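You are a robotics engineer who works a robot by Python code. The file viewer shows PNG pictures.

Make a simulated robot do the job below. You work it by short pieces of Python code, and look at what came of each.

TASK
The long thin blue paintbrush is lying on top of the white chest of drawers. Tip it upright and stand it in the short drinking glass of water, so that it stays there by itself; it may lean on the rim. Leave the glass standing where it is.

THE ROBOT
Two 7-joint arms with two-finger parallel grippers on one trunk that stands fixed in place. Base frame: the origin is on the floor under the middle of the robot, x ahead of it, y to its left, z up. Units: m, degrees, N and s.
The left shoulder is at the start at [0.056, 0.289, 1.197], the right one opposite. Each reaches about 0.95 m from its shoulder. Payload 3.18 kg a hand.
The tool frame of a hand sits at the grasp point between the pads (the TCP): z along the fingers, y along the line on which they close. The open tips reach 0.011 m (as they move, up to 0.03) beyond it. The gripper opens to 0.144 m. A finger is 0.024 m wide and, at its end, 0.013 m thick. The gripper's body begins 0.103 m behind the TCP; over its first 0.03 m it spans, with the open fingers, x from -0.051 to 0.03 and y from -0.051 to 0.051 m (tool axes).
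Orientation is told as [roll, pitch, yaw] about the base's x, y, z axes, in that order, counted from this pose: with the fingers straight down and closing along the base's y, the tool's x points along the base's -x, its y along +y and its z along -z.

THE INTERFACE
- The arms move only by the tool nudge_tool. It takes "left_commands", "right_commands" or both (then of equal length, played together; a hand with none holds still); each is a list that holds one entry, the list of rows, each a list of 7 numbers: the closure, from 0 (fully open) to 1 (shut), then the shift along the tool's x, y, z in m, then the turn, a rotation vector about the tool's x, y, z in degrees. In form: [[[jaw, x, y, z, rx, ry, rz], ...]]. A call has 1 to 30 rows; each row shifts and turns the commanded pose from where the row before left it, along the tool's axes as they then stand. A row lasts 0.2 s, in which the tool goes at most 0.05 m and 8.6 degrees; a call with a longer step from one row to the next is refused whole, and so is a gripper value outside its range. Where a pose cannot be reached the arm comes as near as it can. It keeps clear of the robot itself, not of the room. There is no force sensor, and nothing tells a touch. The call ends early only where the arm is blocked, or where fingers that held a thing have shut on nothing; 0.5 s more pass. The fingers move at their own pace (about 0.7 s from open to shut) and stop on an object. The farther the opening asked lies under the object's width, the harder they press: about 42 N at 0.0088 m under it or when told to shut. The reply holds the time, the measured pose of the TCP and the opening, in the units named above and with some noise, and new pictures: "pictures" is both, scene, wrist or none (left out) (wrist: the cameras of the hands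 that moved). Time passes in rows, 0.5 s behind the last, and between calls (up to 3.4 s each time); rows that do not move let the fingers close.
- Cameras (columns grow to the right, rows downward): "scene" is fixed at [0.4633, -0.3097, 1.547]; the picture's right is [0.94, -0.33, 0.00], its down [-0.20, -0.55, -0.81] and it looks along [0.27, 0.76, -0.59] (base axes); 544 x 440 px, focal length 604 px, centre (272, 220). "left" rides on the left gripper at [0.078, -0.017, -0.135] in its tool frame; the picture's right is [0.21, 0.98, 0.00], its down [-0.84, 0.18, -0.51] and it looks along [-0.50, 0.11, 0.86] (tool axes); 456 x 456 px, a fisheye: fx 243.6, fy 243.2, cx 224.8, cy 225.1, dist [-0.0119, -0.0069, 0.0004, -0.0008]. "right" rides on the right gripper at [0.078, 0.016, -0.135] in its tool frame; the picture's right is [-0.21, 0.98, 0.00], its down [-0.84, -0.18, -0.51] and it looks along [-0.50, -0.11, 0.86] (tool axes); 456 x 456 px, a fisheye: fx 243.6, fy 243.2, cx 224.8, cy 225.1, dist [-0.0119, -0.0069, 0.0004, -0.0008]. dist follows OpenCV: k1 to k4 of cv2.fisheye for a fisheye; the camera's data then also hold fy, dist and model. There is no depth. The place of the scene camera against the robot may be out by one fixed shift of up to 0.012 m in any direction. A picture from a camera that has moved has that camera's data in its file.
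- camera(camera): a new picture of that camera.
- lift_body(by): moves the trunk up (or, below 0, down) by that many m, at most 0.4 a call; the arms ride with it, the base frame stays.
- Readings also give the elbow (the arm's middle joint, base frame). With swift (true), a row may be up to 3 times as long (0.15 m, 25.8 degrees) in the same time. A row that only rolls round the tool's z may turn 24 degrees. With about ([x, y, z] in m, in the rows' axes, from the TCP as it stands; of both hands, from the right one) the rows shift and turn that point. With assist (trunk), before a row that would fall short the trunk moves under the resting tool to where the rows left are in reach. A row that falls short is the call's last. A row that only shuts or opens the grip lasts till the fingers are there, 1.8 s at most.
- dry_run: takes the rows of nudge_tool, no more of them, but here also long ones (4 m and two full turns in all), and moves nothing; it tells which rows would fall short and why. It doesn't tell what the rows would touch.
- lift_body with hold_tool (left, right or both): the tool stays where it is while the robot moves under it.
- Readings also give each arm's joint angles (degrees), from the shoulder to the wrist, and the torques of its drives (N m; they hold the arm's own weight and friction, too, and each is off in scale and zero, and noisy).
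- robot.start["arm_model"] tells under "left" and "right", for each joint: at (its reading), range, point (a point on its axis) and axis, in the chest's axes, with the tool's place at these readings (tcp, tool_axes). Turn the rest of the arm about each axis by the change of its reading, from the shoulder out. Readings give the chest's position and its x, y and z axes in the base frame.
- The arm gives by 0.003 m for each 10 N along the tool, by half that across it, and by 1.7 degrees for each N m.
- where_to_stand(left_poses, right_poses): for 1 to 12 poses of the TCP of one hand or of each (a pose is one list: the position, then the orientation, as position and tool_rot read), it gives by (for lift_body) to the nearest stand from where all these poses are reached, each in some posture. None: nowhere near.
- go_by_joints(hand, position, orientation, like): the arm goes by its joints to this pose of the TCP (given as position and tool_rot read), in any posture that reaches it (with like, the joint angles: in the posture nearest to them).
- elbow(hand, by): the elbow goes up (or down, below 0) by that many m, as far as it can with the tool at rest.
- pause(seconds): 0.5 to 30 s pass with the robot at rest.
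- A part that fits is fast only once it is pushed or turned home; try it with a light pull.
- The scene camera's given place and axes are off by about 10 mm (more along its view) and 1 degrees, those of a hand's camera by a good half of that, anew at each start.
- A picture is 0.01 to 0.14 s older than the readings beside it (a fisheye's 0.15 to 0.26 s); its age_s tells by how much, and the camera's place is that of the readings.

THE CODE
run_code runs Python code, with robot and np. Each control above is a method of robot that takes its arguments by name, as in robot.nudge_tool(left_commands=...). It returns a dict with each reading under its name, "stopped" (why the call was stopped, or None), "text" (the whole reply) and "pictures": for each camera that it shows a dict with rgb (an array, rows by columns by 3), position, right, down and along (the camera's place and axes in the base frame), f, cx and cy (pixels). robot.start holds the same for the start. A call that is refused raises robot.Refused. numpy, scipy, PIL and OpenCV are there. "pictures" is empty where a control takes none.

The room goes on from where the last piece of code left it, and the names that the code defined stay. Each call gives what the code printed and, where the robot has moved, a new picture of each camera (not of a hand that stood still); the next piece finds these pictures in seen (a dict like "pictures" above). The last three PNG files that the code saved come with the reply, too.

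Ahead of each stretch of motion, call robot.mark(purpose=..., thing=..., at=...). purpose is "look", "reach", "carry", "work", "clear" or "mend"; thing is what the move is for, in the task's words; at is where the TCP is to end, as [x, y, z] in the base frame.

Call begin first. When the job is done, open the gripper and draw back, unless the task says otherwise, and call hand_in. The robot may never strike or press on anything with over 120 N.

Request:
begin()

```text
The code runs in /workdir/runs/start0.
time_s: 0.0
left_position: [0.3881, 0.5782, 1.1431]
left_tool_rot: [0.0, 0.0, -0.1]
left_opening: 0.1439
left_joint angles: [104.8, -9.5, 71.4, 103.6, 21.3, 135.3, 30.4]
left_joint torques: [19.61, -2.41, -10.15, -3.4, -0.17, -0.1, -0.02]
left_elbow: [0.4125, 0.2579, 1.2891]
right_position: [0.4193, 0.0131, 1.1415]
right_tool_rot: [0.0, 0.1, 0.0]
right_opening: 0.1435
right_joint angles: [116.7, 9.8, -86.3, 97.1, -103.1, 115.9, -129.5]
right_joint torques: [17.45, 2.77, 10.25, -3.28, 0.09, 0.11, 0.07]
right_elbow: [0.3849, -0.321, 1.3519]
trunk travel left (down, up): [-0.277, 0.092]
chest position: [0.0367, -0.0001, 1.1977]
chest axes: [[0.9995, 0.0, -0.0304], [0.0, 1.0, 0.0], [0.0304, 0.0, 0.9995]]
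at 0 s; pictures: scene, right, left
```

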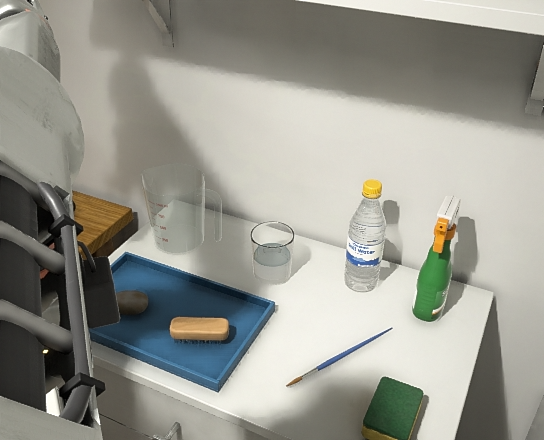

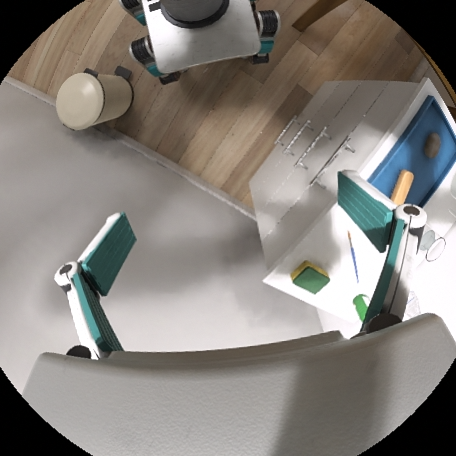

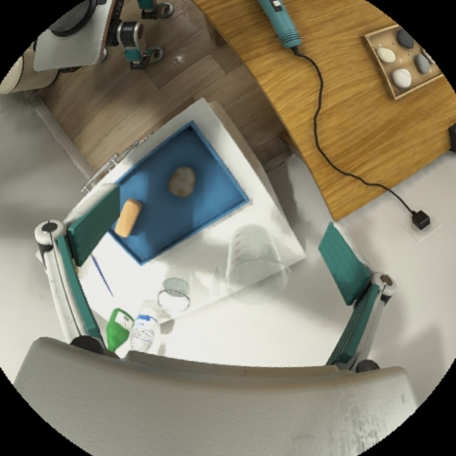

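```python
import cv2, json
from PIL import Image
S=robot.start
print({k:v for k,v in S.items() if k not in('pictures','text')})
P=S['pictures']
for k,p in P.items():
    print(k,{a:b for a,b in p.items() if a!='rgb'})
    im=Image.fromarray(p['rgb']); im.resize((im.width*3,im.height*3),Image.BICUBIC).save(f'{k}0.png')
```

```text
{'stopped': None, 'time_s': 0.0, 'left_position': [0.3881, 0.5782, 1.1431], 'left_tool_rot': [0.0, 0.0, -0.1], 'left_opening': 0.1439, 'left_joint angles': [104.8, -9.5, 71.4, 103.6, 21.3, 135.3, 30.4], 'left_joint torques': [19.61, -2.41, -10.15, -3.4, -0.17, -0.1, -0.02], 'left_elbow': [0.4125, 0.2579, 1.2891], 'right_position': [0.4193, 0.0131, 1.1415], 'right_tool_rot': [0.0, 0.1, 0.0], 'right_opening': 0.1435, 'right_joint angles': [116.7, 9.8, -86.3, 97.1, -103.1, 115.9, -129.5], 'right_joint torques': [17.45, 2.77, 10.25, -3.28, 0.09, 0.11, 0.07], 'right_elbow': [0.3849, -0.321, 1.3519], 'trunk travel left (down, up)': [-0.277, 0.092], 'chest position': [0.0367, -0.0001, 1.1977], 'chest axes': [[0.9995, 0.0, -0.0304], [0.0, 1.0, 0.0], [0.0304, 0.0, 0.9995]], 'arm_model': {'left': {'at': [104.79, -9.45, 71.42, 103.64, 21.31, 135.33, 30.45], 'range': [[-66.0, 170.0], [-23.0, 147.0], [-147.0, 147.0], [2.0, 144.0], [-164.0, 164.0], [-164.0, 164.0], [-172.0, 172.0]], 'point': [[0.02, 0.2156, 0.0], [0.02, 0.2886, 0.0], [0.1242, 0.2706, 0.0275], [0.3693, 0.258, 0.1025], [0.3819, 0.3618, 0.1427], [0.3459, 0.5783, 0.2063], [0.3475, 0.5783, 0.1514]], 'axis': [[0.0, -1.0, 0.0], [-0.2552, 0.0, 0.9669], [-0.9538, 0.1642, -0.2518], [-0.2925, -0.3142, 0.9032], [0.1576, -0.9474, -0.2786], [-0.4539, -0.7465, 0.4865], [-0.0305, -0.0001, 0.9995]], 'slides': [False, False, False, False, False, False, False], 'tcp': [0.3535, 0.5783, -0.0446], 'tool_axes': [[-0.9995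, 0.0001, -0.0305], [0.0001, 1.0, 0.0001], [0.0305, 0.0001, -0.9995]]}, 'right': {'at': [116.66, 9.8, -86.33, 97.13, -103.09, 115.86, -129.46], 'range': [[-66.0, 170.0], [-23.0, 147.0], [-147.0, 147.0], [2.0, 144.0], [-164.0, 164.0], [-164.0, 164.0], [-172.0, 172.0]], 'point': [[0.02, -0.2156, 0.0], [0.02, -0.2886, 0.0], [0.1162, -0.3072, 0.0483], [0.3444, -0.3198, 0.1651], [0.3736, -0.2141, 0.1877], [0.3765, 0.0137, 0.2054], [0.3781, 0.0137, 0.1504]], 'axis': [[0.0, -1.0, 0.0], [0.4487, 0.0, -0.8937], [0.8806, -0.1703, 0.4422], [-0.4575, -0.0631, 0.8869], [0.0128, 0.9969, 0.0776], [-0.6538, 0.5505, -0.5191], [0.0289, 0.0002, -0.9996]], 'slides': [False, False, False, False, False, False, False], 'tcp': [0.3838, 0.0138, -0.0455], 'tool_axes': [[-0.9996, 0.0001, -0.0289], [0.0001, 1.0, 0.0002], [0.0289, 0.0002, -0.9996]]}}}
scene {'position': array([ 0.4633, -0.3097,  1.547 ]), 'right': array([ 0.9426, -0.3339,  0.    ]), 'down': array([-0.1954, -0.5515, -0.811 ]), 'along': array([ 0.2708,  0.7644, -0.5851]), 'f': 604.4, 'cx': 272.0, 'cy': 220.0, 'age_s': 0.075}
right {'position': array([0.3415, 0.0301, 1.2752]), 'right': array([2.089e-01, 9.780e-01, 5.000e-04]), 'down': array([ 0.8439, -0.1806,  0.5053]), 'along': array([ 0.4942, -0.1051, -0.8629]), 'f': 243.6, 'cx': 224.8, 'cy': 225.1, 'fy': 243.2, 'dist': array([-0.0119, -0.0069,  0.0004, -0.0008]), 'model': 'fisheye', 'age_s': 0.239}
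left {'position': array([0.31  , 0.562 , 1.2771]), 'right': array([-2.086e-01,  9.780e-01,  6.000e-04]), 'down': array([0.8426, 0.1795, 0.5078]), 'along': array([ 0.4965,  0.1065, -0.8615]), 'f': 243.6, 'cx': 224.8, 'cy': 225.1, 'fy': 243.2, 'dist': array([-0.0119, -0.0069,  0.0004, -0.0008]), 'model': 'fisheye', 'age_s': 0.185}
at 0 s; pictures: scene0.png, right0.png, left0.png
```

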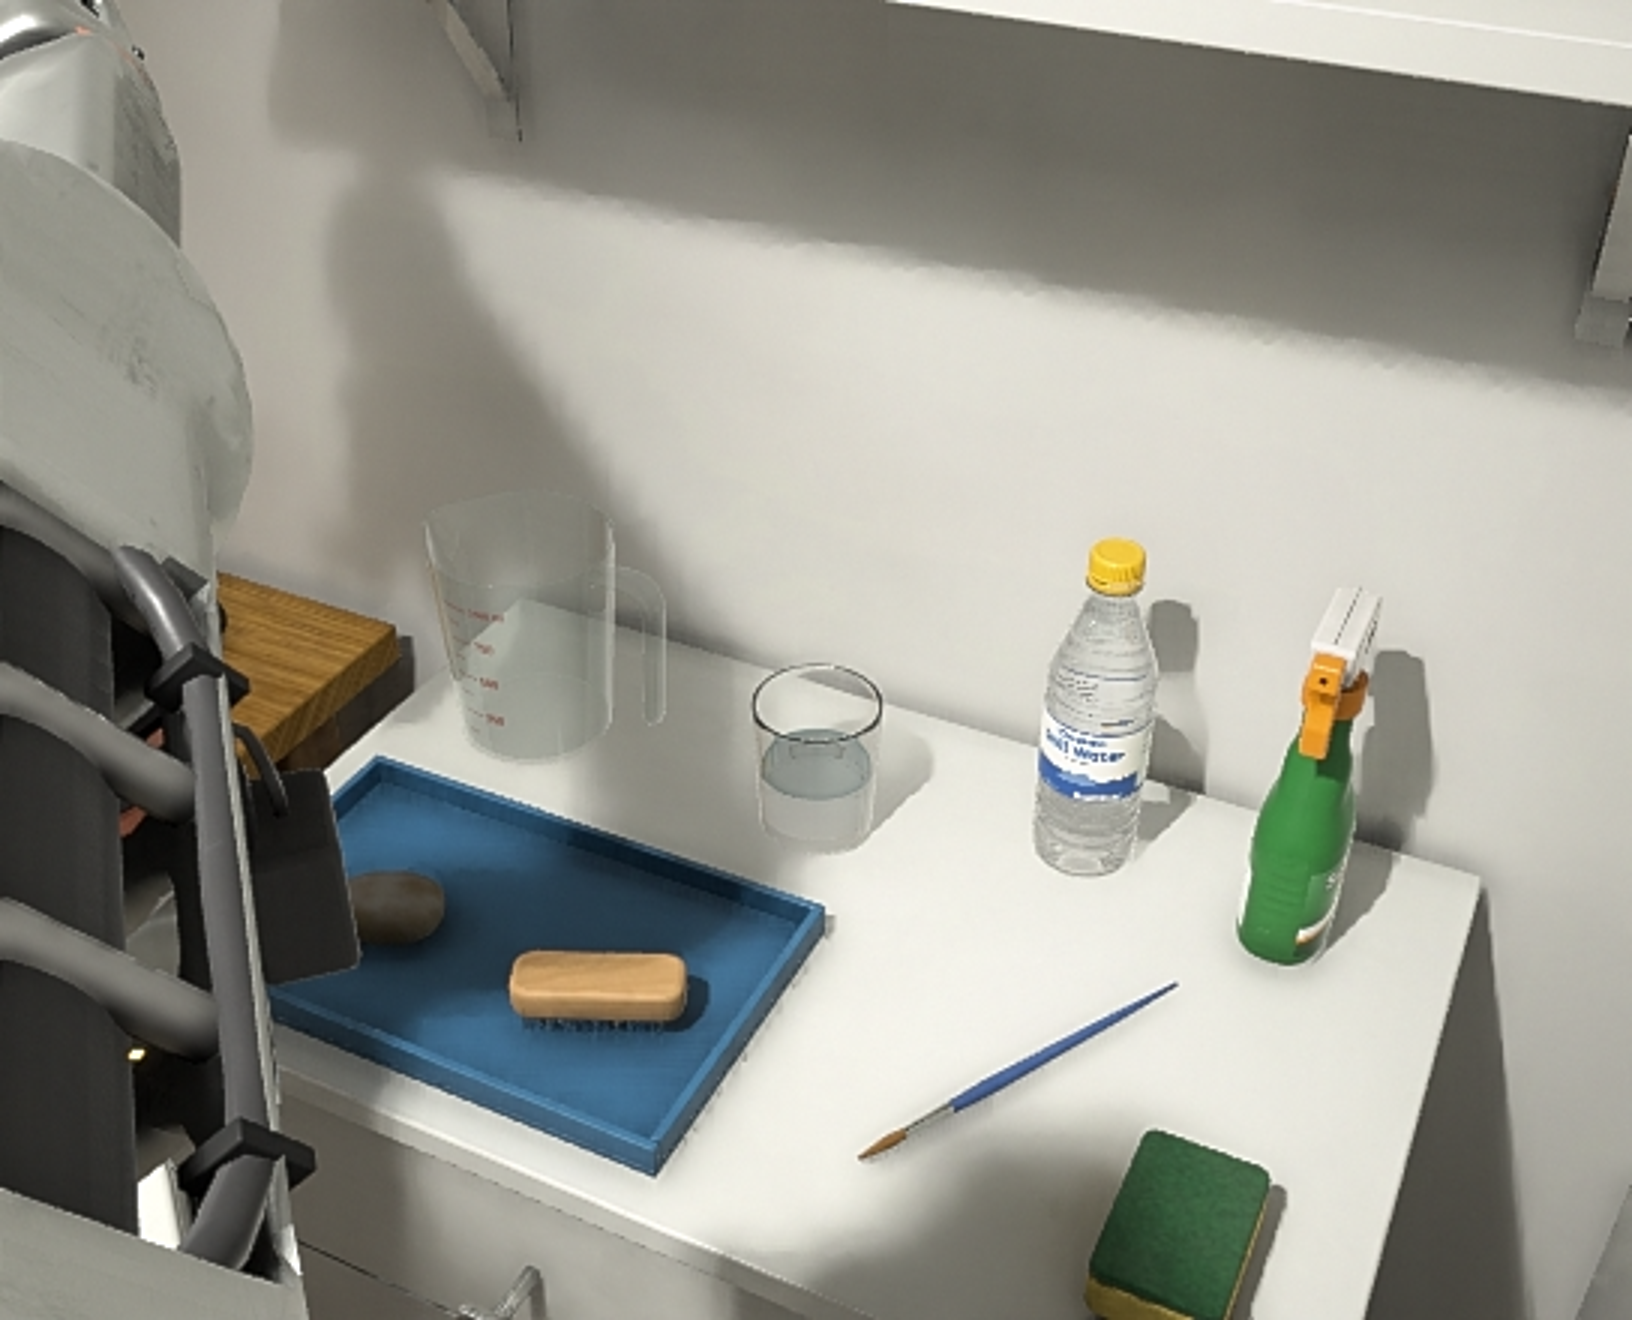

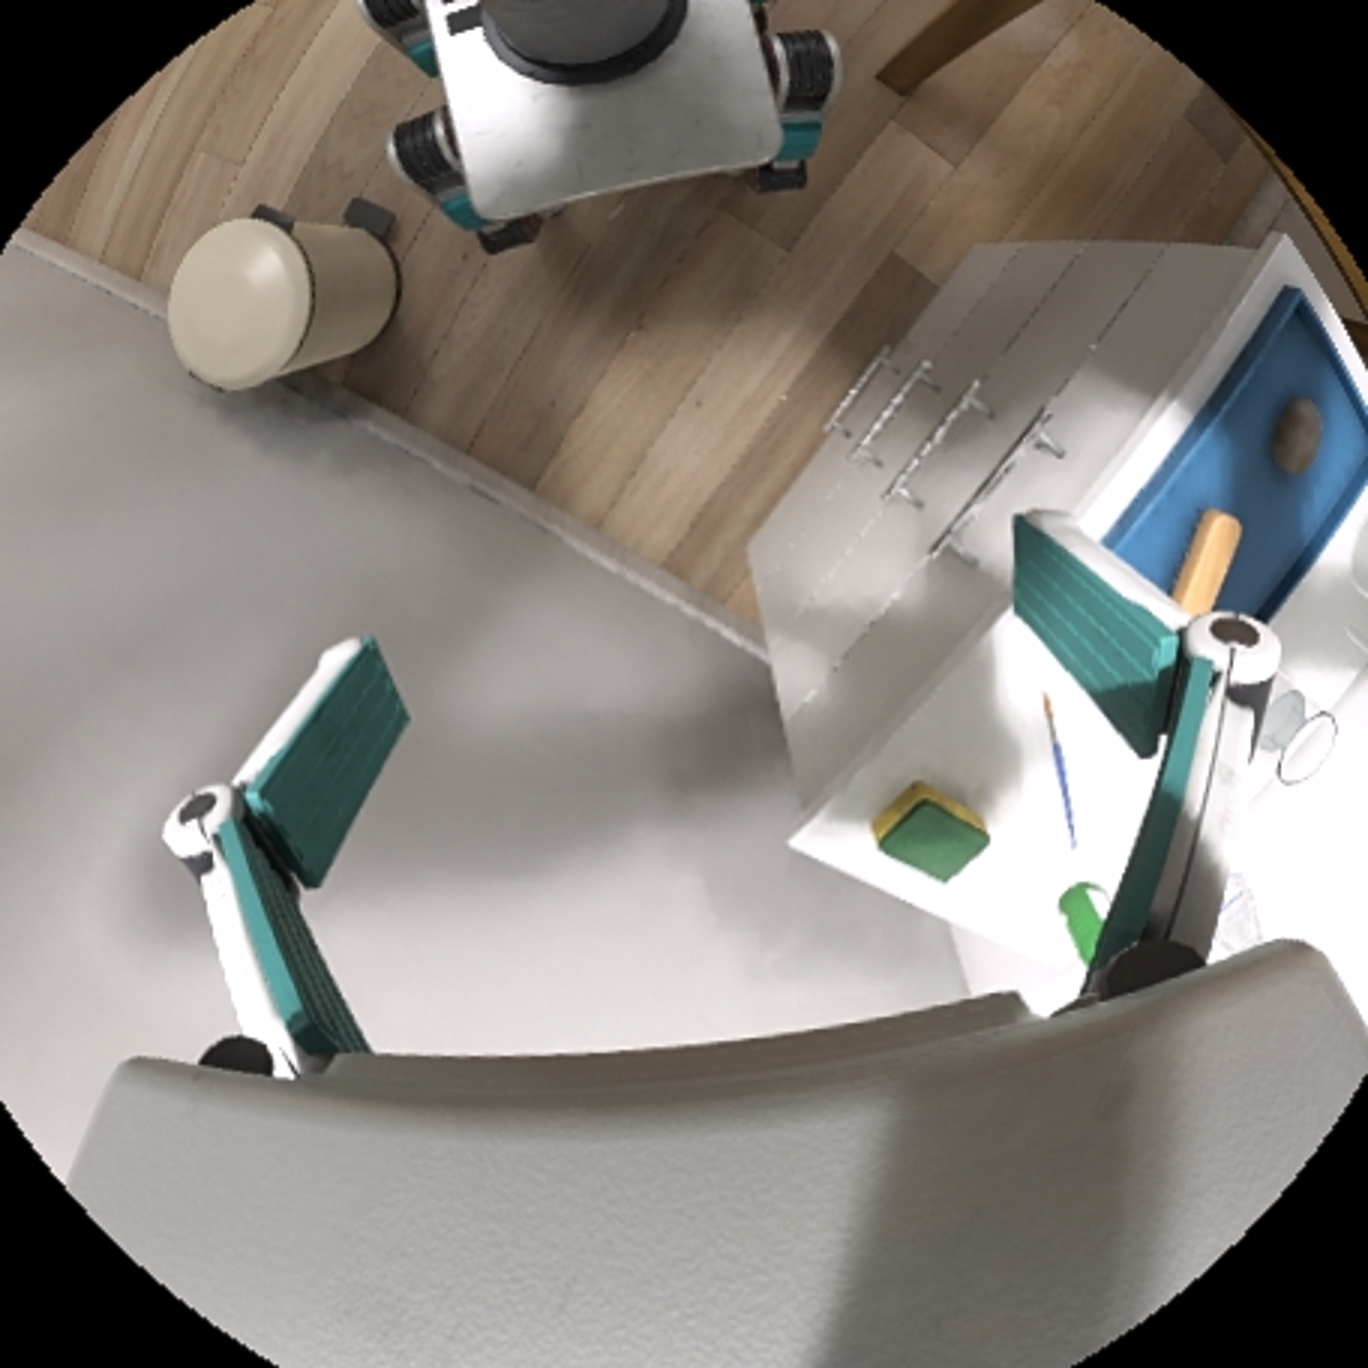

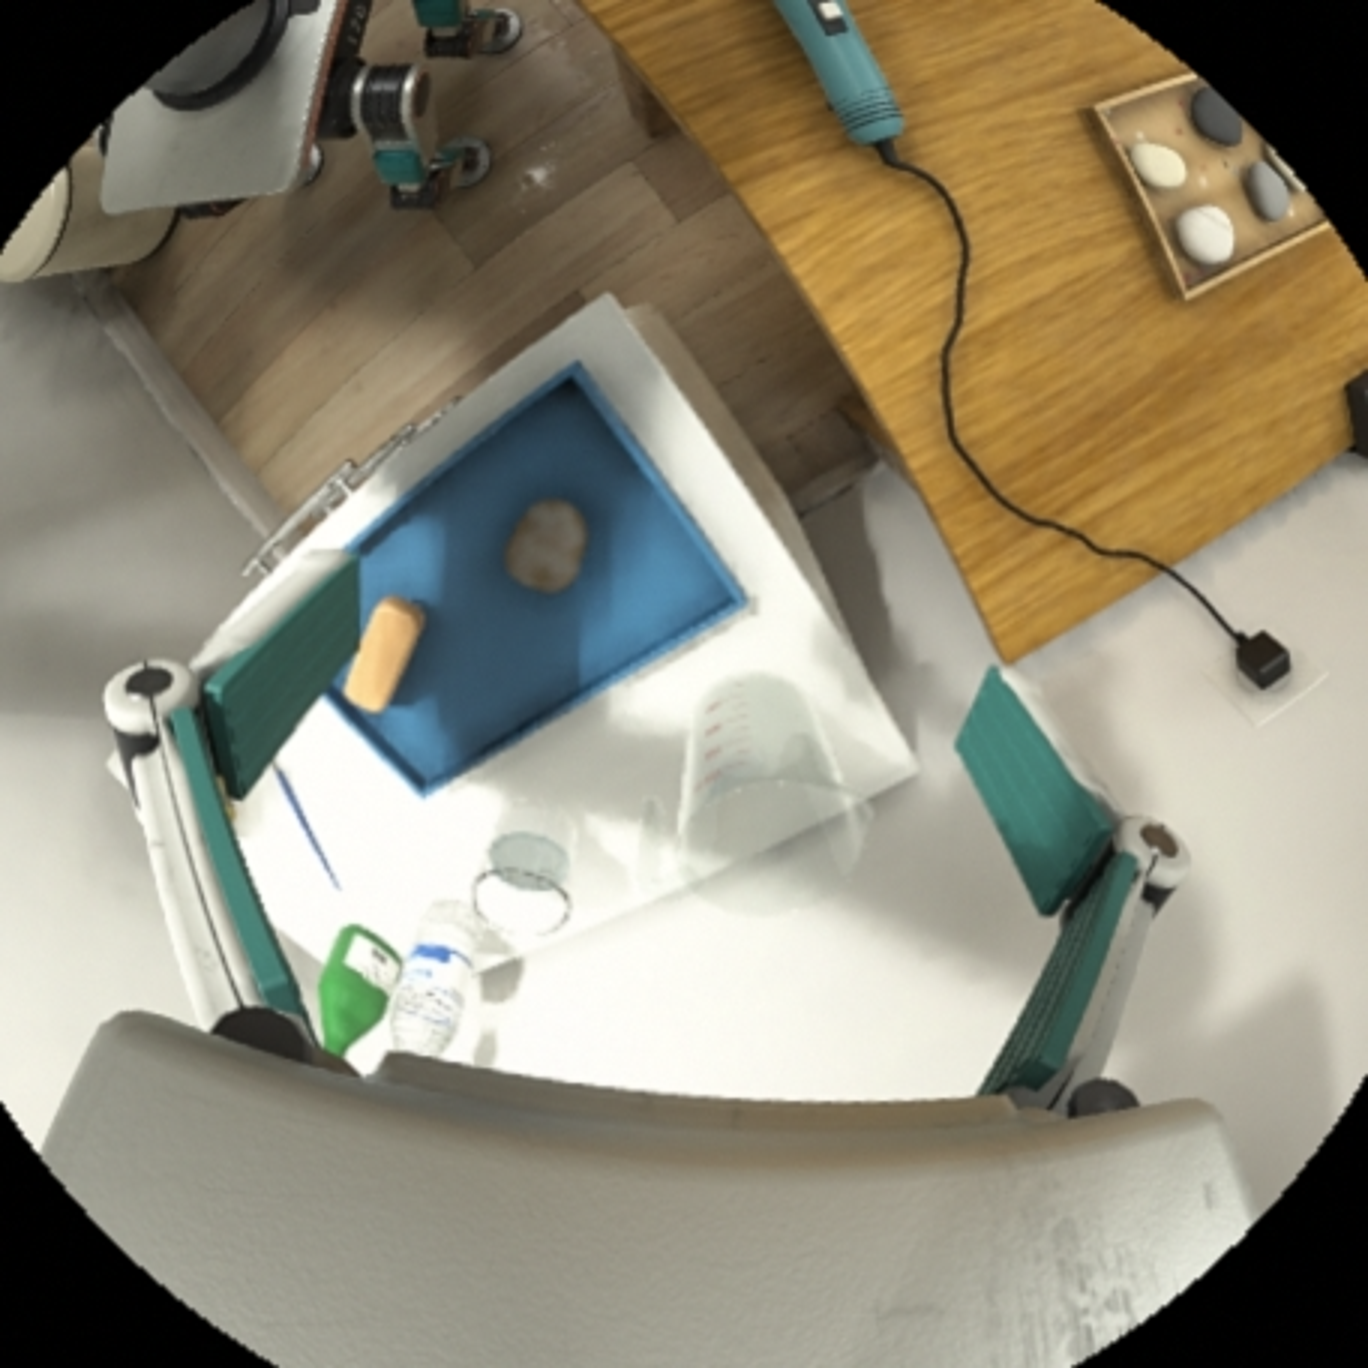

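```python
from scipy.spatial.transform import Rotation as Rot, Slerp
from scipy.optimize import least_squares
np.set_printoptions(precision=4,suppress=True,linewidth=160)
def Rcam(p):
    M=np.array([p['right'],p['down'],p['along']]).T
    u,s,vt=np.linalg.svd(M); return u@vt
def ray(p,u,v):
    if p.get('model')=='fisheye':
        x=(u-p['cx'])/p['f']; y=(v-p['cy'])/p['fy']; td=np.hypot(x,y); k=p['dist']; t=td
        for i in range(20):
            t=td/(1+k[0]*t**2+k[1]*t**4+k[2]*t**6+k[3]*t**8)
        d=np.array([np.sin(t)*x/td,np.sin(t)*y/td,np.cos(t)])
    else:
        d=np.array([(u-p['cx'])/p['f'],(v-p['cy'])/p['f'],1]); d/=np.linalg.norm(d)
    return np.array(p['position']),Rcam(p)@d
def proj(p,X):
    c=Rcam(p).T@(np.array(X)-p['position'])
    if p.get('model')=='fisheye':
        r=np.hypot(c[0],c[1]); t=np.arctan2(r,c[2]); k=p['dist']
        td=t*(1+k[0]*t**2+k[1]*t**4+k[2]*t**6+k[3]*t**8)
        return np.array([p['cx']+p['f']*td*c[0]/r,p['cy']+p['fy']*td*c[1]/r])
    return np.array([p['cx']+p['f']*c[0]/c[2],p['cy']+p['f']*c[1]/c[2]])
def tri(rs):
    A=np.zeros((3,3));b=np.zeros(3)
    for o,d in rs:
        M=np.eye(3)-np.outer(d,d);A+=M;b+=M@o
    X=np.linalg.solve(A,b)
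    return X,[round(float(np.linalg.norm(np.cross(X-o,d))),4) for o,d in rs]
def onz(r,z):
    o,d=r; return o+d*(z-o[2])/d[2]
F={'tip':dict(scene=(860,1159),right=(1045,692)),
'end':dict(scene=(1177,985),right=(1075,848),left=(340,889)),
'junc':dict(scene=(952,1106),right=(1055,742)),
'trayBL':dict(scene=(380,757),left=(748,603)),
'trayBR':dict(scene=(824,906),left=(424,797)),
'trayFL':dict(right=(1293,287),left=(580,362)),
'chestFL':dict(right=(1283,232),left=(608,293)),
'chestBL':dict(scene=(520,600),left=(917,771)),
'rim':dict(scene=(817,703),right=(1307,748),left=(521,903)),
'table':dict(scene=(396,626),left=(1008,664)),
'stone':dict(scene=(392,905),left=(546,546),right=(1297,435)),
'nail':dict(scene=(598,970),left=(382,654)),
'sponge':dict(scene=(1180,1226),right=(934,840)),
}
def r3(c,uv,PP=None): 
    PP=PP or P
    return ray(PP[c],uv[0]/3-.33,uv[1]/3-.33)
for n,f in F.items():
    print(n,*tri([r3(c,uv) for c,uv in f.items()]))
```

```text
tip [0.693  0.2682 0.7901] [0.0096, 0.0096]
end [0.9113 0.3283 0.7891] [0.0127, 0.0079, 0.0088]
junc [0.7511 0.2839 0.7902] [0.0088, 0.0088]
trayBL [0.5066 0.6563 0.8063] [0.0046, 0.0046]
trayBR [0.7346 0.4294 0.809 ] [0.0083, 0.0083]
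trayFL [0.3619 0.5147 0.825 ] [0.0037, 0.0037]
chestFL [0.3164 0.522  0.8116] [0.0039, 0.0039]
chestBL [0.6383 0.8497 0.7817] [0.0077, 0.0077]
rim [0.7604 0.5316 0.8866] [0.0122, 0.0082, 0.006]
table [0.5476 0.9318 0.721 ] [0.0043, 0.0043]
stone [0.4879 0.5124 0.8177] [0.0099, 0.0049, 0.0099]
nail [0.5903 0.4    0.8281] [0.0044, 0.0044]
sponge [0.8198 0.1617 0.8093] [0.008, 0.008]
at 0 s; pictures: none, as the robot has not moved
```

```python
for n,uv in dict(bottle=(1085,845),spray=(1283,930),chestBR=(1479,877),back1=(900,707),chestBL=(520,600),jug=(540,715),glassb=(817,815),front=(700,1240)).items():
    print(n,onz(r3('scene',uv),0.79))
for pose in ([0.82,0.303,0.80,0,0,15],[0.85,0.31,0.80,0,0,15],[0.82,0.303,0.80,0,-15,15],[0.82,0.303,0.80,0,15,15],[0.82,0.303,0.80,0,-30,15]):
    try:
        r=robot.where_to_stand(left_poses=[pose]); print(pose,r['text'])
    except Exception as e: print(e)
```

```text
bottle [0.906  0.4379 0.79  ]
spray [0.9828 0.3307 0.79  ]
chestBR [1.1203 0.3308 0.79  ]
back1 [0.8495 0.6091 0.79  ]
chestBL [0.6302 0.8271 0.79  ]
jug [0.6136 0.6831 0.79  ]
glassb [0.7576 0.5209 0.79  ]
front [0.5957 0.2373 0.79  ]
[0.82, 0.303, 0.8, 0, 0, 15] by: -0.2
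[0.85, 0.31, 0.8, 0, 0, 15] by: None
[0.82, 0.303, 0.8, 0, -15, 15] by: -0.2
[0.82, 0.303, 0.8, 0, 15, 15] by: None
[0.82, 0.303, 0.8, 0, -30, 15] by: -0.2
at 0 s; pictures: scene
```

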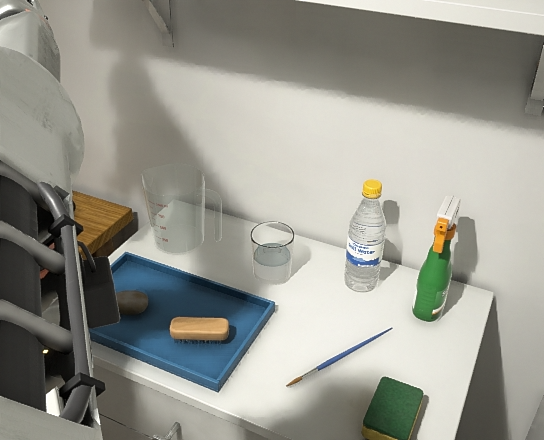

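```python
def avgpic(c,n=5):
    ps=[robot.camera(camera=c)['pictures'][c] for i in range(n)]
    p=dict(ps[0]); p['rgb']=np.mean([q['rgb'].astype(float) for q in ps],0).round().astype(np.uint8)
    for k in('position','right','down','along'): p[k]=np.mean([q[k] for q in ps],0)
    return p
A0={c:avgpic(c) for c in('scene','left','right')}
def zoom(p,box,s,name,pts=None,grid=10,gamma=1):
    x0,y0,x1,y1=box
    im=p['rgb'][y0:y1,x0:x1]
    if gamma!=1: im=(255*(im/255.)**gamma).astype(np.uint8)
    im=cv2.resize(im,None,fx=s,fy=s,interpolation=cv2.INTER_CUBIC).copy()
    if grid:
        for x in range((x0//grid+1)*grid,x1,grid):
            X=int((x-x0+.5)*s); cv2.line(im,(X,0),(X,8),(255,0,0),1); cv2.putText(im,str(x),(X-12,20),0,.38,(255,0,0),1)
            for y in range((y0//grid+1)*grid,y1,grid):
                Y=int((y-y0+.5)*s); cv2.circle(im,(X,Y),1,(255,0,0),-1)
        for y in range((y0//grid+1)*grid,y1,grid):
            Y=int((y-y0+.5)*s); cv2.line(im,(0,Y),(8,Y),(255,0,0),1); cv2.putText(im,str(y),(10,Y+4),0,.38,(255,0,0),1)
    if pts is not None:
        for X in pts:
            u,v=proj(p,X); cv2.circle(im,(int((u-x0+.5)*s),int((v-y0+.5)*s)),2,(255,0,255),-1)
    Image.fromarray(im).save(name)
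zoom(A0['scene'],(200,200,410,400),6,'a.png')
zoom(A0['left'],(70,80,330,340),5,'b.png',gamma=2)
zoom(A0['right'],(250,60,456,330),5,'c.png',gamma=2)
```

```text
at 0 s; pictures: a.png, b.png, c.png
```

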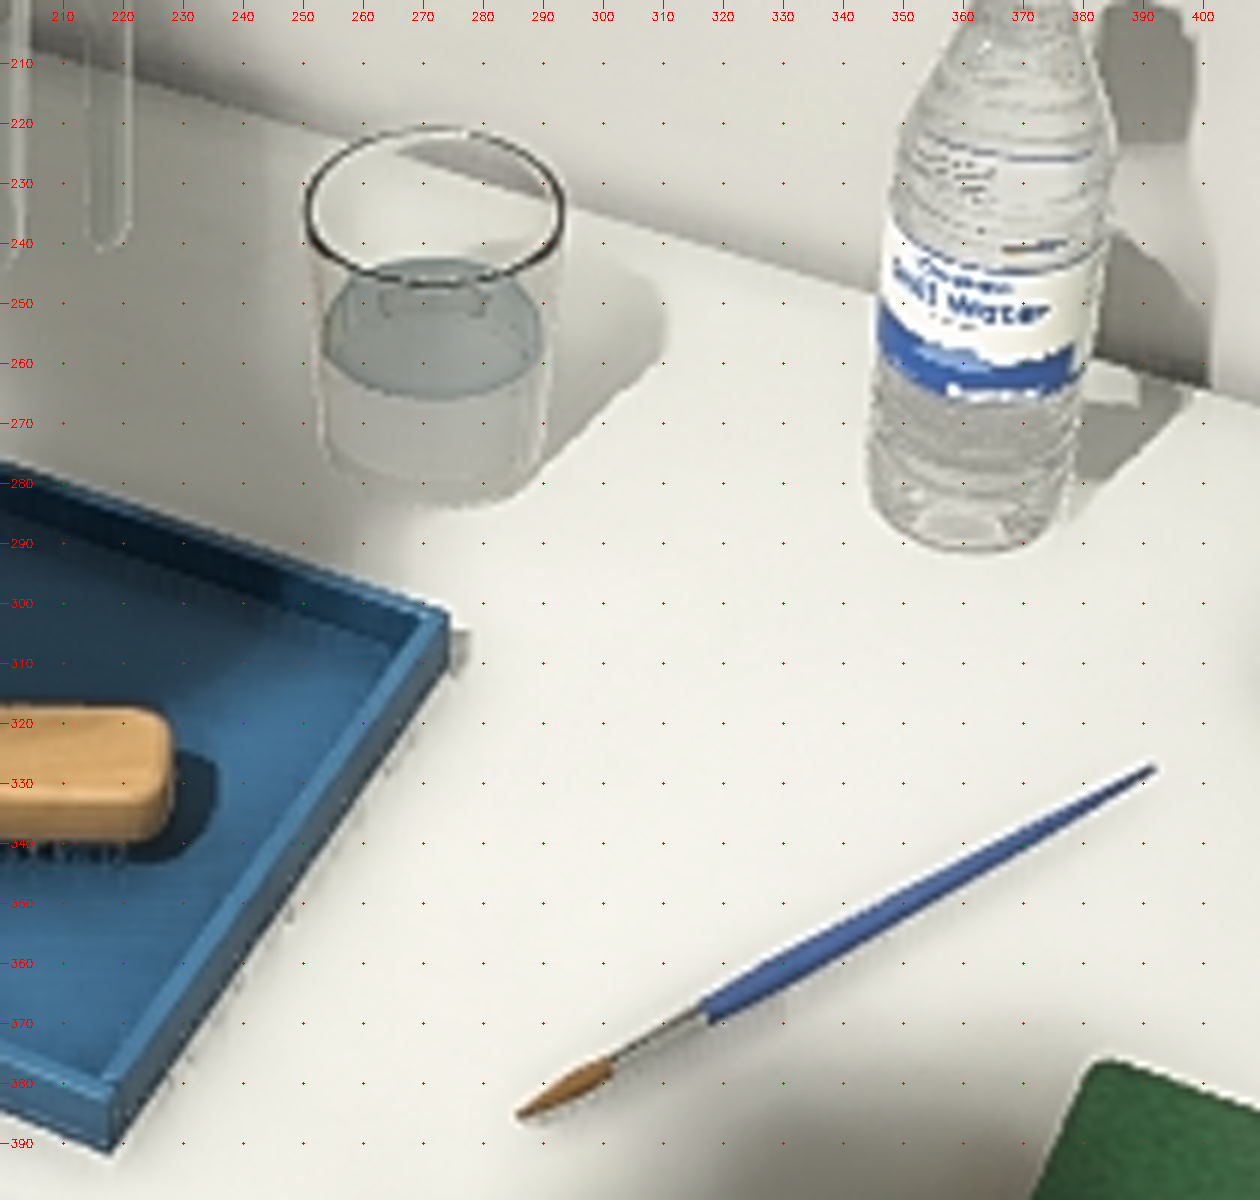

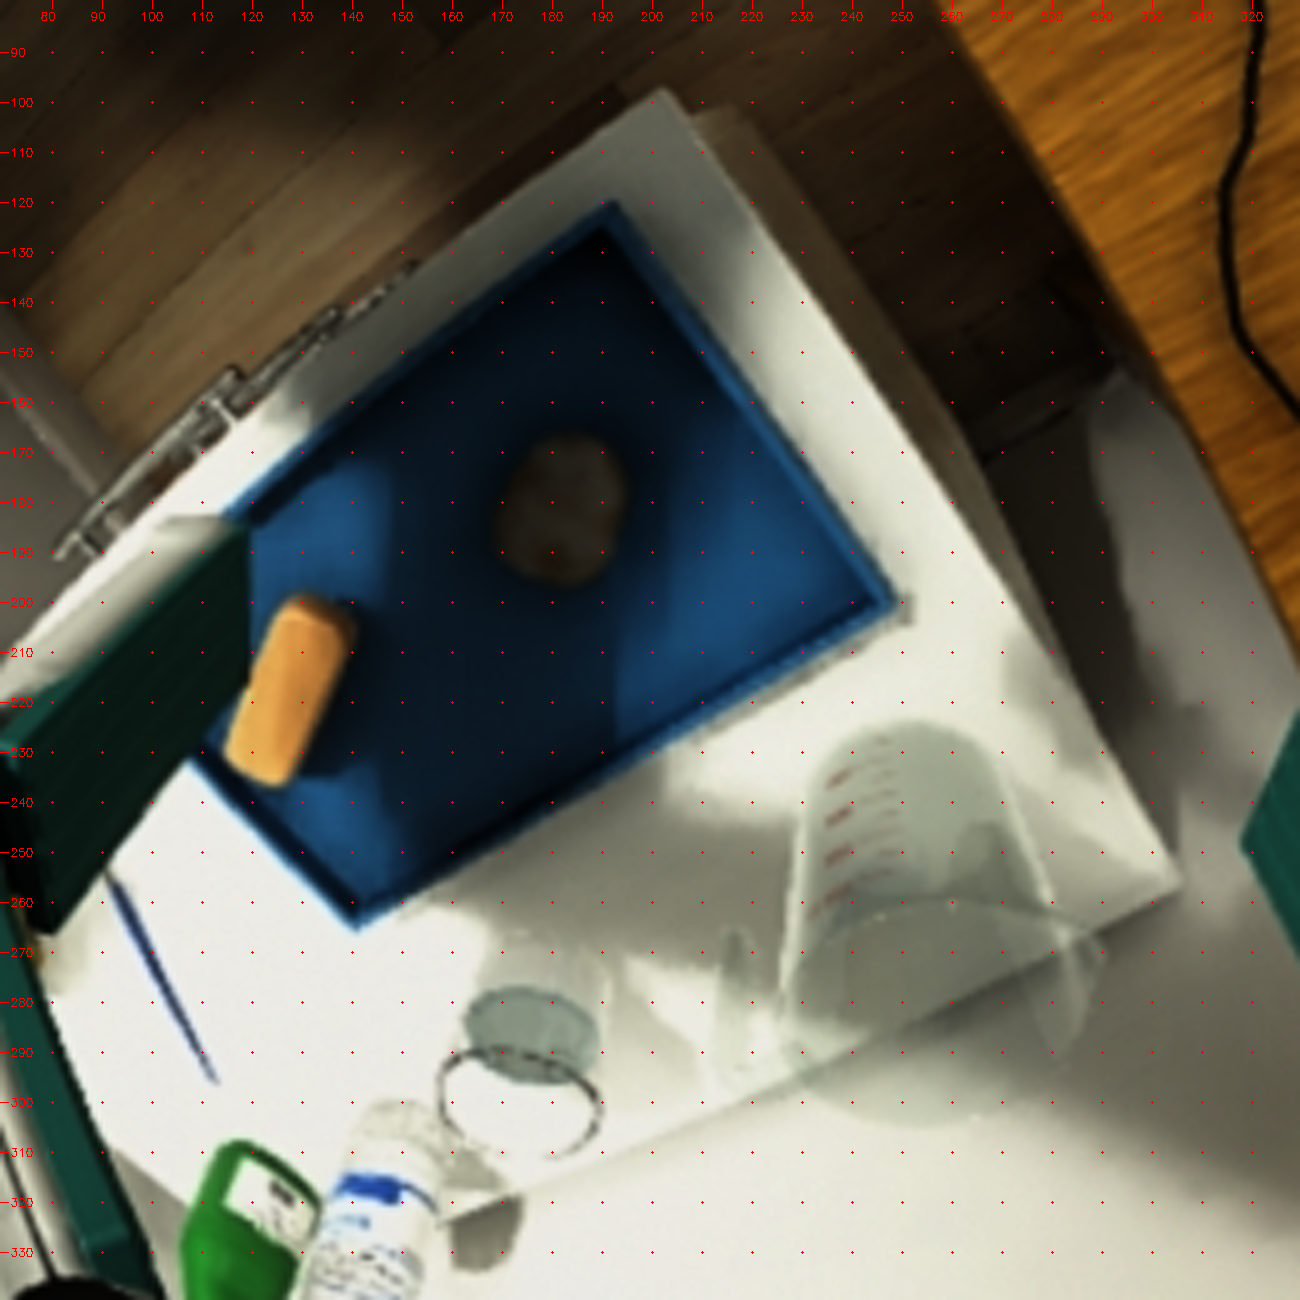

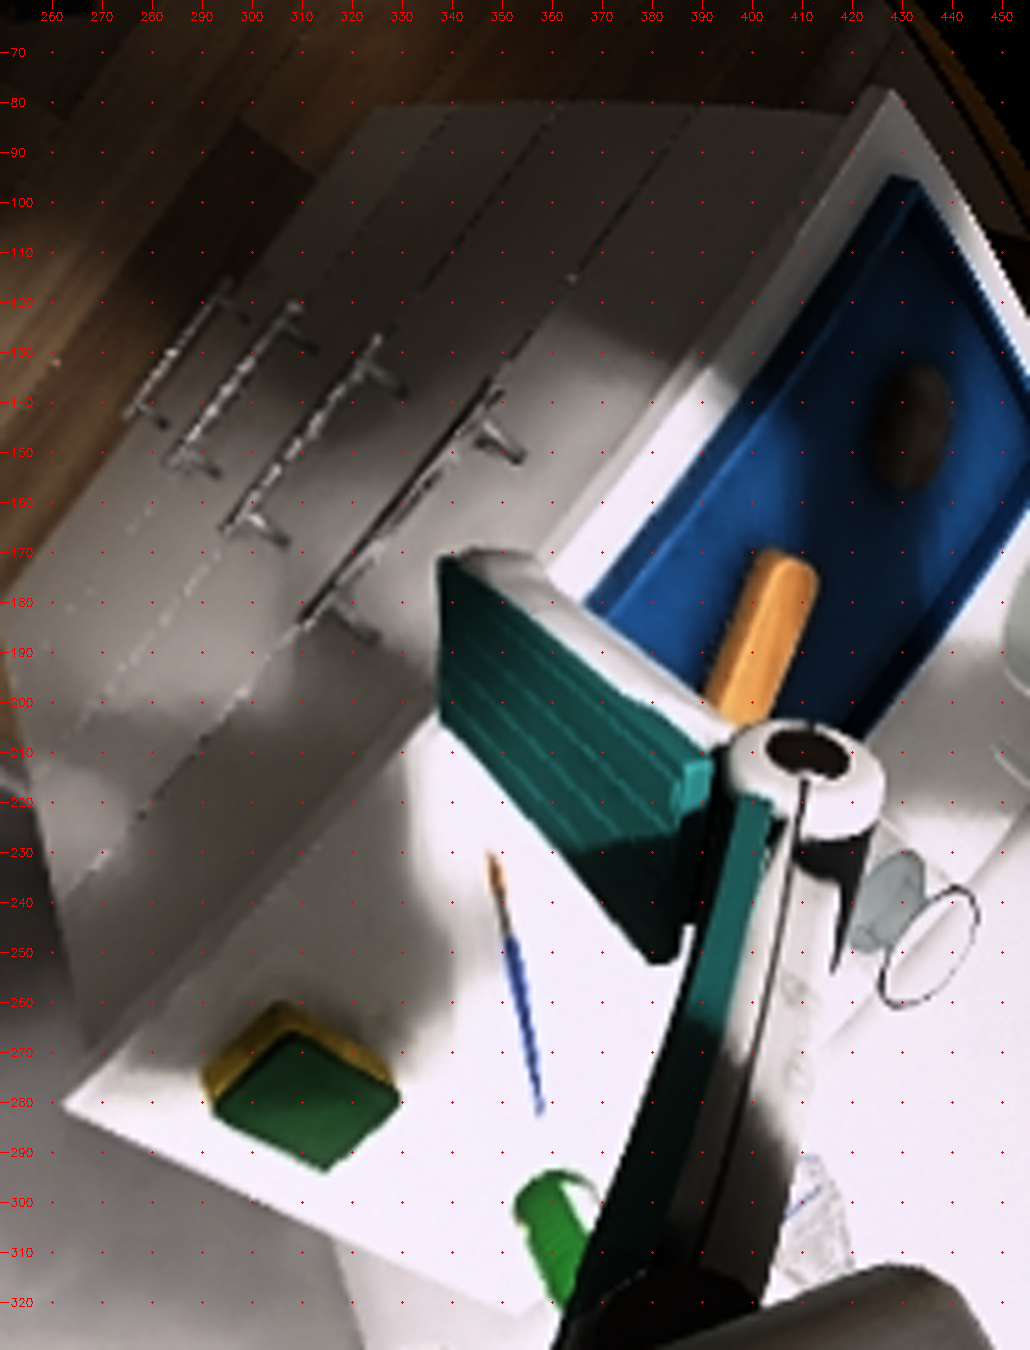

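```python
R0=np.diag([-1.,1,-1])
def Rt(rpy): return Rot.from_euler('xyz',rpy,degrees=True).as_matrix()@R0
def rpy(R): return Rot.from_matrix(R@R0.T).as_euler('xyz',degrees=True)
V={'scene':('scene',A0['scene']),'L0':('left',A0['left']),'R0':('right',A0['right'])}
OBS={'tip':{'scene':(285.4,385.6),'R0':(347.8,229.8)},
'end':{'scene':(392,327.4),'R0':(357.8,282.7),'L0':(113,296.3)},
'junc':{'scene':(317,368.2),'R0':(351.5,246.8)},
'trayBL':{'scene':(126.2,251.8),'L0':(249,200.8)},
'trayBR':{'scene':(274.4,301.7),'L0':(140.8,265.8)},
'trayFL':{'R0':(432.5,95.5),'L0':(192.5,119.6)},
'chestFL':{'R0':(428,77.2),'L0':(202.2,97)},
'chestBL':{'scene':(173,199.5),'L0':(306,256.5)},
'rim':{'scene':(272,233.8),'R0':(435.2,249),'L0':(173.5,300.3)},
'water':{'scene':(271.6,254.2),'L0':(176,286.5)},
'table':{'scene':(131.5,208.2),'L0':(335.5,221)},
'stone':{'L0':(182,181.7),'R0':(432,145)},
}
def corr(p,e):
    q=dict(p); R=Rcam(p); q['position']=np.array(p['position'])+R@e[:3]
    R=R@Rot.from_rotvec(e[3:]).as_matrix(); q['right'],q['down'],q['along']=R.T; return q
CN=['scene','left','right']
def BA(extra=None,verbose=True):
    names=list(OBS)
    X0=[tri([ray(V[v][1],*uv) for v,uv in OBS[n].items()])[0] for n in names]
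    x0=np.r_[np.zeros(18),0.79,0.81,np.ravel(X0)]
    def res(x):
        E={c:x[6*i:6*i+6] for i,c in enumerate(CN)}; zt,ztr=x[18:20]; X=dict(zip(names,x[20:].reshape(-1,3)))
        C={v:corr(p,E[c]) for v,(c,p) in V.items()}
        r=[]
        for n in names:
            for v,uv in OBS[n].items(): r+=list((proj(C[v],X[n])-uv)/0.6)
        r+=list(E['scene']/np.r_[.009,.009,.013,[np.radians(.7)]*3])
        for c in('left','right'): r+=list(E[c]/np.r_[.0035,.0035,.005,[np.radians(.45)]*3])
        for n in names:
            if n.startswith('chest'): r.append((X[n][2]-zt)/.001)
            if n.startswith('tray'): r.append((X[n][2]-ztr)/.001)
        r+=[(X['tip'][2]-zt-.005)/.002,(X['end'][2]-zt-.003)/.0015,(X['junc'][2]-zt-.0045)/.001]
        r+=list((X['rim'][:2]-X['water'][:2])/.001)
        if extra: r+=extra(E,X,C,zt)
        return np.array(r)
    s=least_squares(res,x0,x_scale=.01,loss='soft_l1',f_scale=2); x=s.x
    sd=np.sqrt(np.diag(np.linalg.inv(s.jac.T@s.jac)))
    E={c:x[6*i:6*i+6] for i,c in enumerate(CN)}; X=dict(zip(names,x[20:].reshape(-1,3)))
    C={v:corr(p,E[c]) for v,(c,p) in V.items()}
    if verbose:
        print('cost',s.cost,'ztop',x[18:20],sd[18:20])
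        for c in CN: print(c,E[c][:3],np.degrees(E[c][3:]))
        for i,n in enumerate(names): print(n,X[n],sd[20+3*i:23+3*i],{v:np.round(proj(C[v],X[n])-uv,1).tolist() for v,uv in OBS[n].items()})
    return E,X,C,x[18]
E,X,C,zt=BA()
cs=C['scene']
for n,uv in dict(bottle=(1085,838),spray=(1283,930),chestBR=(1479,877),back1=(900,707),chestBL=(520,600),jug=(540,715),glassb=(815,815),front=(700,1240)).items():
    print(n,onz(r3('scene',uv,C),zt))
```

```text
cost 6.446318969896288 ztop [0.8063 0.8272] [0.0073 0.0069]
scene [ 0.0022 -0.0046  0.0078] [ 0.6777 -0.2925 -0.6312]
left [ 0.0003 -0.0007 -0.0019] [-0.0252 -0.4296  0.4764]
right [-0.0006  0.0002  0.0019] [-0.6509 -0.0837 -0.1345]
tip [0.6886 0.2638 0.8118] [0.0062 0.0041 0.0074] {'scene': [0.1, -0.1], 'R0': [-0.1, -0.3]}
end [0.9028 0.3252 0.8081] [0.0088 0.0049 0.0074] {'scene': [-0.2, -0.0], 'R0': [0.2, 0.5], 'L0': [-0.3, 0.1]}
junc [0.7473 0.2807 0.8108] [0.0069 0.0042 0.0073] {'scene': [0.0, 0.0], 'R0': [0.0, -0.1]}
trayBL [0.5034 0.6511 0.8272] [0.0048 0.006  0.0069] {'scene': [-0.1, 0.1], 'L0': [0.0, 0.2]}
trayBR [0.728  0.4292 0.8273] [0.0066 0.0047 0.0069] {'scene': [0.1, -0.1], 'L0': [-0.0, -0.3]}
trayFL [0.3627 0.5122 0.8272] [0.004  0.0045 0.0069] {'R0': [0.1, -0.1], 'L0': [-0.0, 0.1]}
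chestFL [0.3182 0.5206 0.8066] [0.0041 0.0046 0.0073] {'R0': [-0.4, 0.0], 'L0': [0.2, 0.0]}
chestBL [0.6302 0.8375 0.8063] [0.0066 0.0091 0.0074] {'scene': [0.3, -0.3], 'L0': [-0.1, -0.5]}
rim [0.7563 0.5276 0.8976] [0.0067 0.0052 0.0063] {'scene': [-0.2, 0.1], 'R0': [-0.0, -0.1], 'L0': [-0.2, 0.2]}
water [0.7561 0.5275 0.8507] [0.0068 0.0053 0.0067] {'scene': [0.0, 0.1], 'L0': [0.2, 0.3]}
table [0.5412 0.909  0.7546] [0.0063 0.0117 0.0098] {'scene': [-0.1, 0.2], 'L0': [0.0, 0.3]}
stone [0.488  0.5107 0.8262] [0.0045 0.0046 0.0072] {'L0': [0.0, -0.2], 'R0': [0.0, 0.3]}
bottle [0.9097 0.4571 0.8063]
spray [0.9839 0.3454 0.8063]
chestBR [1.1214 0.3481 0.8063]
back1 [0.8494 0.6216 0.8063]
chestBL [0.6293 0.8356 0.8063]
jug [0.6141 0.6905 0.8063]
glassb [0.7572 0.5316 0.8063]
front [0.6002 0.2454 0.8063]
at 0 s; pictures: none, as the robot has not moved
```

```python
for uv in [(25,228),(160,292),(400,403),(600,535),(762,643)]:
    p=onz(r3('R0',uv,C),0); print('rwall',p,p[0]-p[1])
p=onz(r3('L0',(870,450),C),0); print('backwall',p,p[0]+p[1])
def onplane(r,n,c):
    o,d=r;n=np.array(n,float);return o+d*(c-n@o)/(n@d)
for uv in [(505,135),(1600,340),(1630,1185)]:
    print('bracket',onplane(r3('scene',uv,C),[1,1,0],1.50))
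for dep in(.12,.16,.2,.25):
    print(dep,[onplane(r3('scene',uv,C),[1,1,0],1.50-dep*1.414) for uv in[(890,0),(1632,105)]])
print('cap',onplane(r3('scene',(1117,553),C),[0,1,0],0.457))
for y in(.33,.345,.36):print('spraytop',onplane(r3('scene',(1345,620),C),[0,1,0],y))
print('spray nozzle',onz(r3('scene',(1325,660),C),1.02),onz(r3('scene',(1360,590),C),1.03))
tip=X['tip'];end=X['end'];ub=(end-tip)/np.linalg.norm(end-tip);print(np.linalg.norm(end-tip),np.degrees(np.arctan2(ub[1],ub[0])))
for s in(.125,.14,.155):
    g=tip+s*ub
    for pit in(5,0,-5,-10,-20):
        pose=[g[0],g[1],0.825,0,pit,16]
        print(s,pit,robot.where_to_stand(left_poses=[pose])['text'],robot.where_to_stand(left_poses=[pose,[g[0]-.02,g[1],0.88,0,pit,16]])['text'])
```

```text
rwall [-0.3654 -1.3198  0.    ] 0.9544225294499189
rwall [ 0.007  -0.9483  0.    ] 0.9552445803380616
rwall [ 0.4226 -0.4996  0.    ] 0.9221835773520621
rwall [ 0.7632 -0.2051  0.    ] 0.968258972751869
rwall [1.0505 0.0526 0.    ] 0.9979729496628719
backwall [0.5125 0.9596 0.    ] 1.4720410083301827
bracket [0.6526 0.8474 1.151 ]
bracket [1.1257 0.3743 1.1492]
bracket [1.2375 0.2625 0.5736]
0.12 [array([0.7942, 0.5362, 1.3039]), array([1.0333, 0.297 , 1.3034])]
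0.16 [array([0.7783, 0.4954, 1.3156]), array([1.0058, 0.2679, 1.3152])]
0.2 [array([0.7625, 0.4547, 1.3274]), array([0.9784, 0.2388, 1.327 ])]
0.25 [array([0.7427, 0.4038, 1.3421]), array([0.9441, 0.2024, 1.3417])]
cap [0.9083 0.457  1.0152]
spraytop [0.9697 0.33   1.0381]
spraytop [0.9816 0.345  1.026 ]
spraytop [0.9935 0.36   1.014 ]
spray nozzle [0.9579 0.3241 1.02  ] [1.0008 0.3622 1.03  ]
0.222840695029293 15.989279602564961
0.125 5 by: None by: None
0.125 0 by: -0.2 by: -0.2
0.125 -5 by: -0.2 by: -0.2
0.125 -10 by: -0.2 by: -0.2
0.125 -20 by: -0.2 by: -0.2
0.14 5 by: None by: None
0.14 0 by: -0.2 by: -0.2
0.14 -5 by: -0.2 by: -0.2
0.14 -10 by: -0.2 by: -0.2
0.14 -20 by: -0.2 by: -0.2
0.155 5 by: None by: None
0.155 0 by: None by: None
0.155 -5 by: -0.2 by: -0.2
0.155 -10 by: -0.2 by: -0.2
0.155 -20 by: -0.2 by: -0.2
at 0 s; pictures: scene
```

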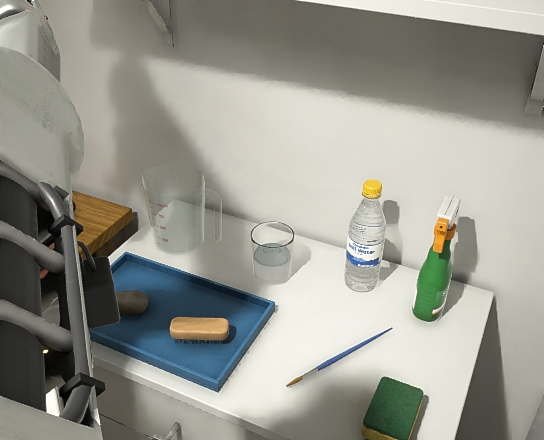

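```python
import time
for z in(0.835,0.70):
  for x in (.70,.72,.74,.76,.78,.80,.82,.83,.84,.85,.86):
    r=robot.where_to_stand(left_poses=[[x,.30,z,0,0,16]]); print(z,x,r['text'])
AM=S['arm_model']['left']
def fk(q,chest=None,m=AM):
    R=np.eye(3);t=np.zeros(3);pts=[]
    for i in range(7):
        a=np.array(m['axis'][i]);a=a/np.linalg.norm(a);p=np.array(m['point'][i])
        pts.append(R@p+t)
        Ri=Rot.from_rotvec(a*np.radians(q[i]-m['at'][i])).as_matrix()
        t=R@(p-Ri@p)+t;R=R@Ri
    tcp=R@np.array(m['tcp'])+t;Rr=R@np.array(m['tool_axes']).T;pts=np.array(pts)
    if chest is not None:
        c,Rc=chest;return Rc@tcp+c,Rc@Rr,pts@Rc.T+c
    return tcp,Rr,pts
for e in(2,10,15,20,25,30,40,50):
    q=list(AM['at']);q[3]=e;pts=fk(q)[2];print(e,np.linalg.norm(pts[5]-pts[1]))
```

```text
0.835 0.7 by: -0.2
0.835 0.72 by: -0.2
0.835 0.74 by: -0.2
0.835 0.76 by: -0.2
0.835 0.78 by: -0.2
0.835 0.8 by: -0.2
0.835 0.82 by: -0.2
0.835 0.83 by: None
0.835 0.84 by: None
0.835 0.85 by: None
0.835 0.86 by: None
0.7 0.7 by: -0.2
0.7 0.72 by: -0.2
0.7 0.74 by: -0.2
0.7 0.76 by: -0.2
0.7 0.78 by: -0.2
0.7 0.8 by: -0.2
0.7 0.82 by: -0.2
0.7 0.83 by: -0.2
0.7 0.84 by: None
0.7 0.85 by: None
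0.7 0.86 by: None
2 0.7010152328429211
10 0.7028225389192236
15 0.7022159025458116
20 0.7002746580385484
25 0.6970025181997849
30 0.6924057417318892
40 0.6792759710753774
50 0.6609857929309192
at 0 s; pictures: scene
```

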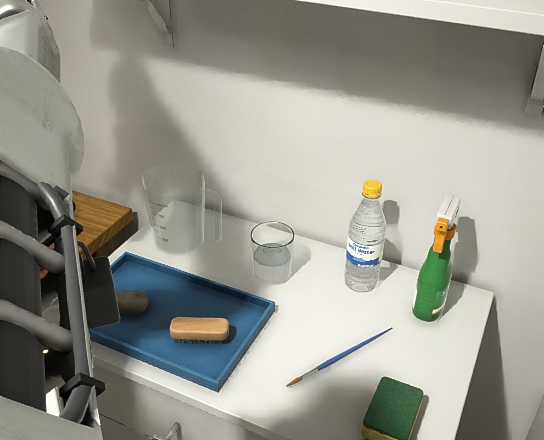

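```python
robot.mark(purpose="reach",thing="long thin blue paintbrush",at=[0.815,0.300,0.836])
r=robot.lift_body(by=-0.2);print(r['text']);last=r
```

```text
time_s: 3.2
left_position: [0.4179, 0.5777, 0.8344]
left_tool_rot: [-0.2, 20.8, 0.0]
left_opening: 0.1439
left_joint angles: [113.2, -6.9, 65.6, 109.4, 15.3, 142.9, 15.9]
left_joint torques: [20.48, 1.73, -10.3, 0.84, -0.51, -0.35, 0.04]
left_elbow: [0.5266, 0.2735, 0.9302]
right_position: [0.4195, 0.0135, 0.9417]
right_tool_rot: [0.2, 0.0, 0.0]
right_opening: 0.1435
right_joint angles: [151.9, 9.3, -79.6, 111.9, -96.1, 112.9, -111.1]
right_joint torques: [15.29, 3.18, 9.98, -4.36, 0.25, 0.18, -0.02]
right_elbow: [0.4845, -0.3173, 1.163]
trunk travel left (down, up): [-0.077, 0.292]
chest position: [0.1488, 0.0006, 0.9972]
chest axes: [[0.8273, -0.0001, -0.5618], [0.0, 1.0, -0.0001], [0.5618, 0.0001, 0.8273]]
the left hand was carried 0.03 m aside
at 3 s; pictures: scene, right, left
```

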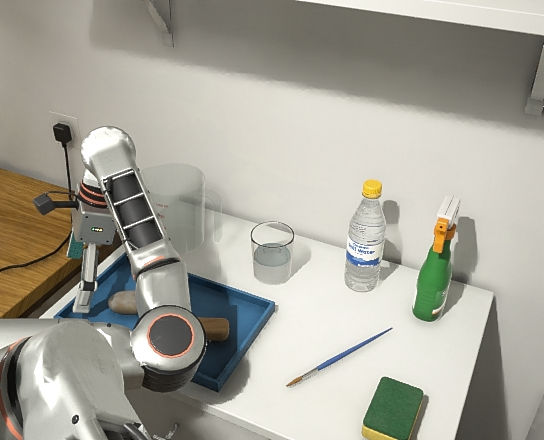

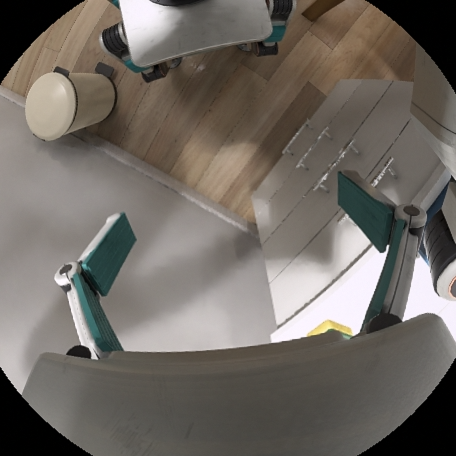

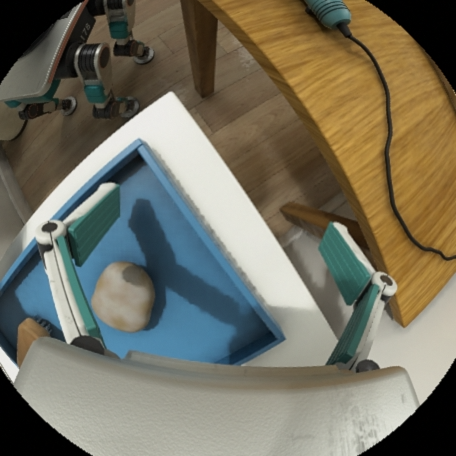

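```python
A1={c:avgpic(c) for c in('scene','left','right')}
zoom(A1['scene'],(20,150,290,400),5,'a.png')
zoom(A1['left'],(0,60,456,380),3,'b.png',grid=20)
d=np.abs(A1['scene']['rgb'].astype(int)-A0['scene']['rgb']).clip(0,63).astype(np.uint8)*4
Image.fromarray(d).resize((1088,880)).save('c.png')
```

```text
at 3 s; pictures: a.png, b.png, c.png
```

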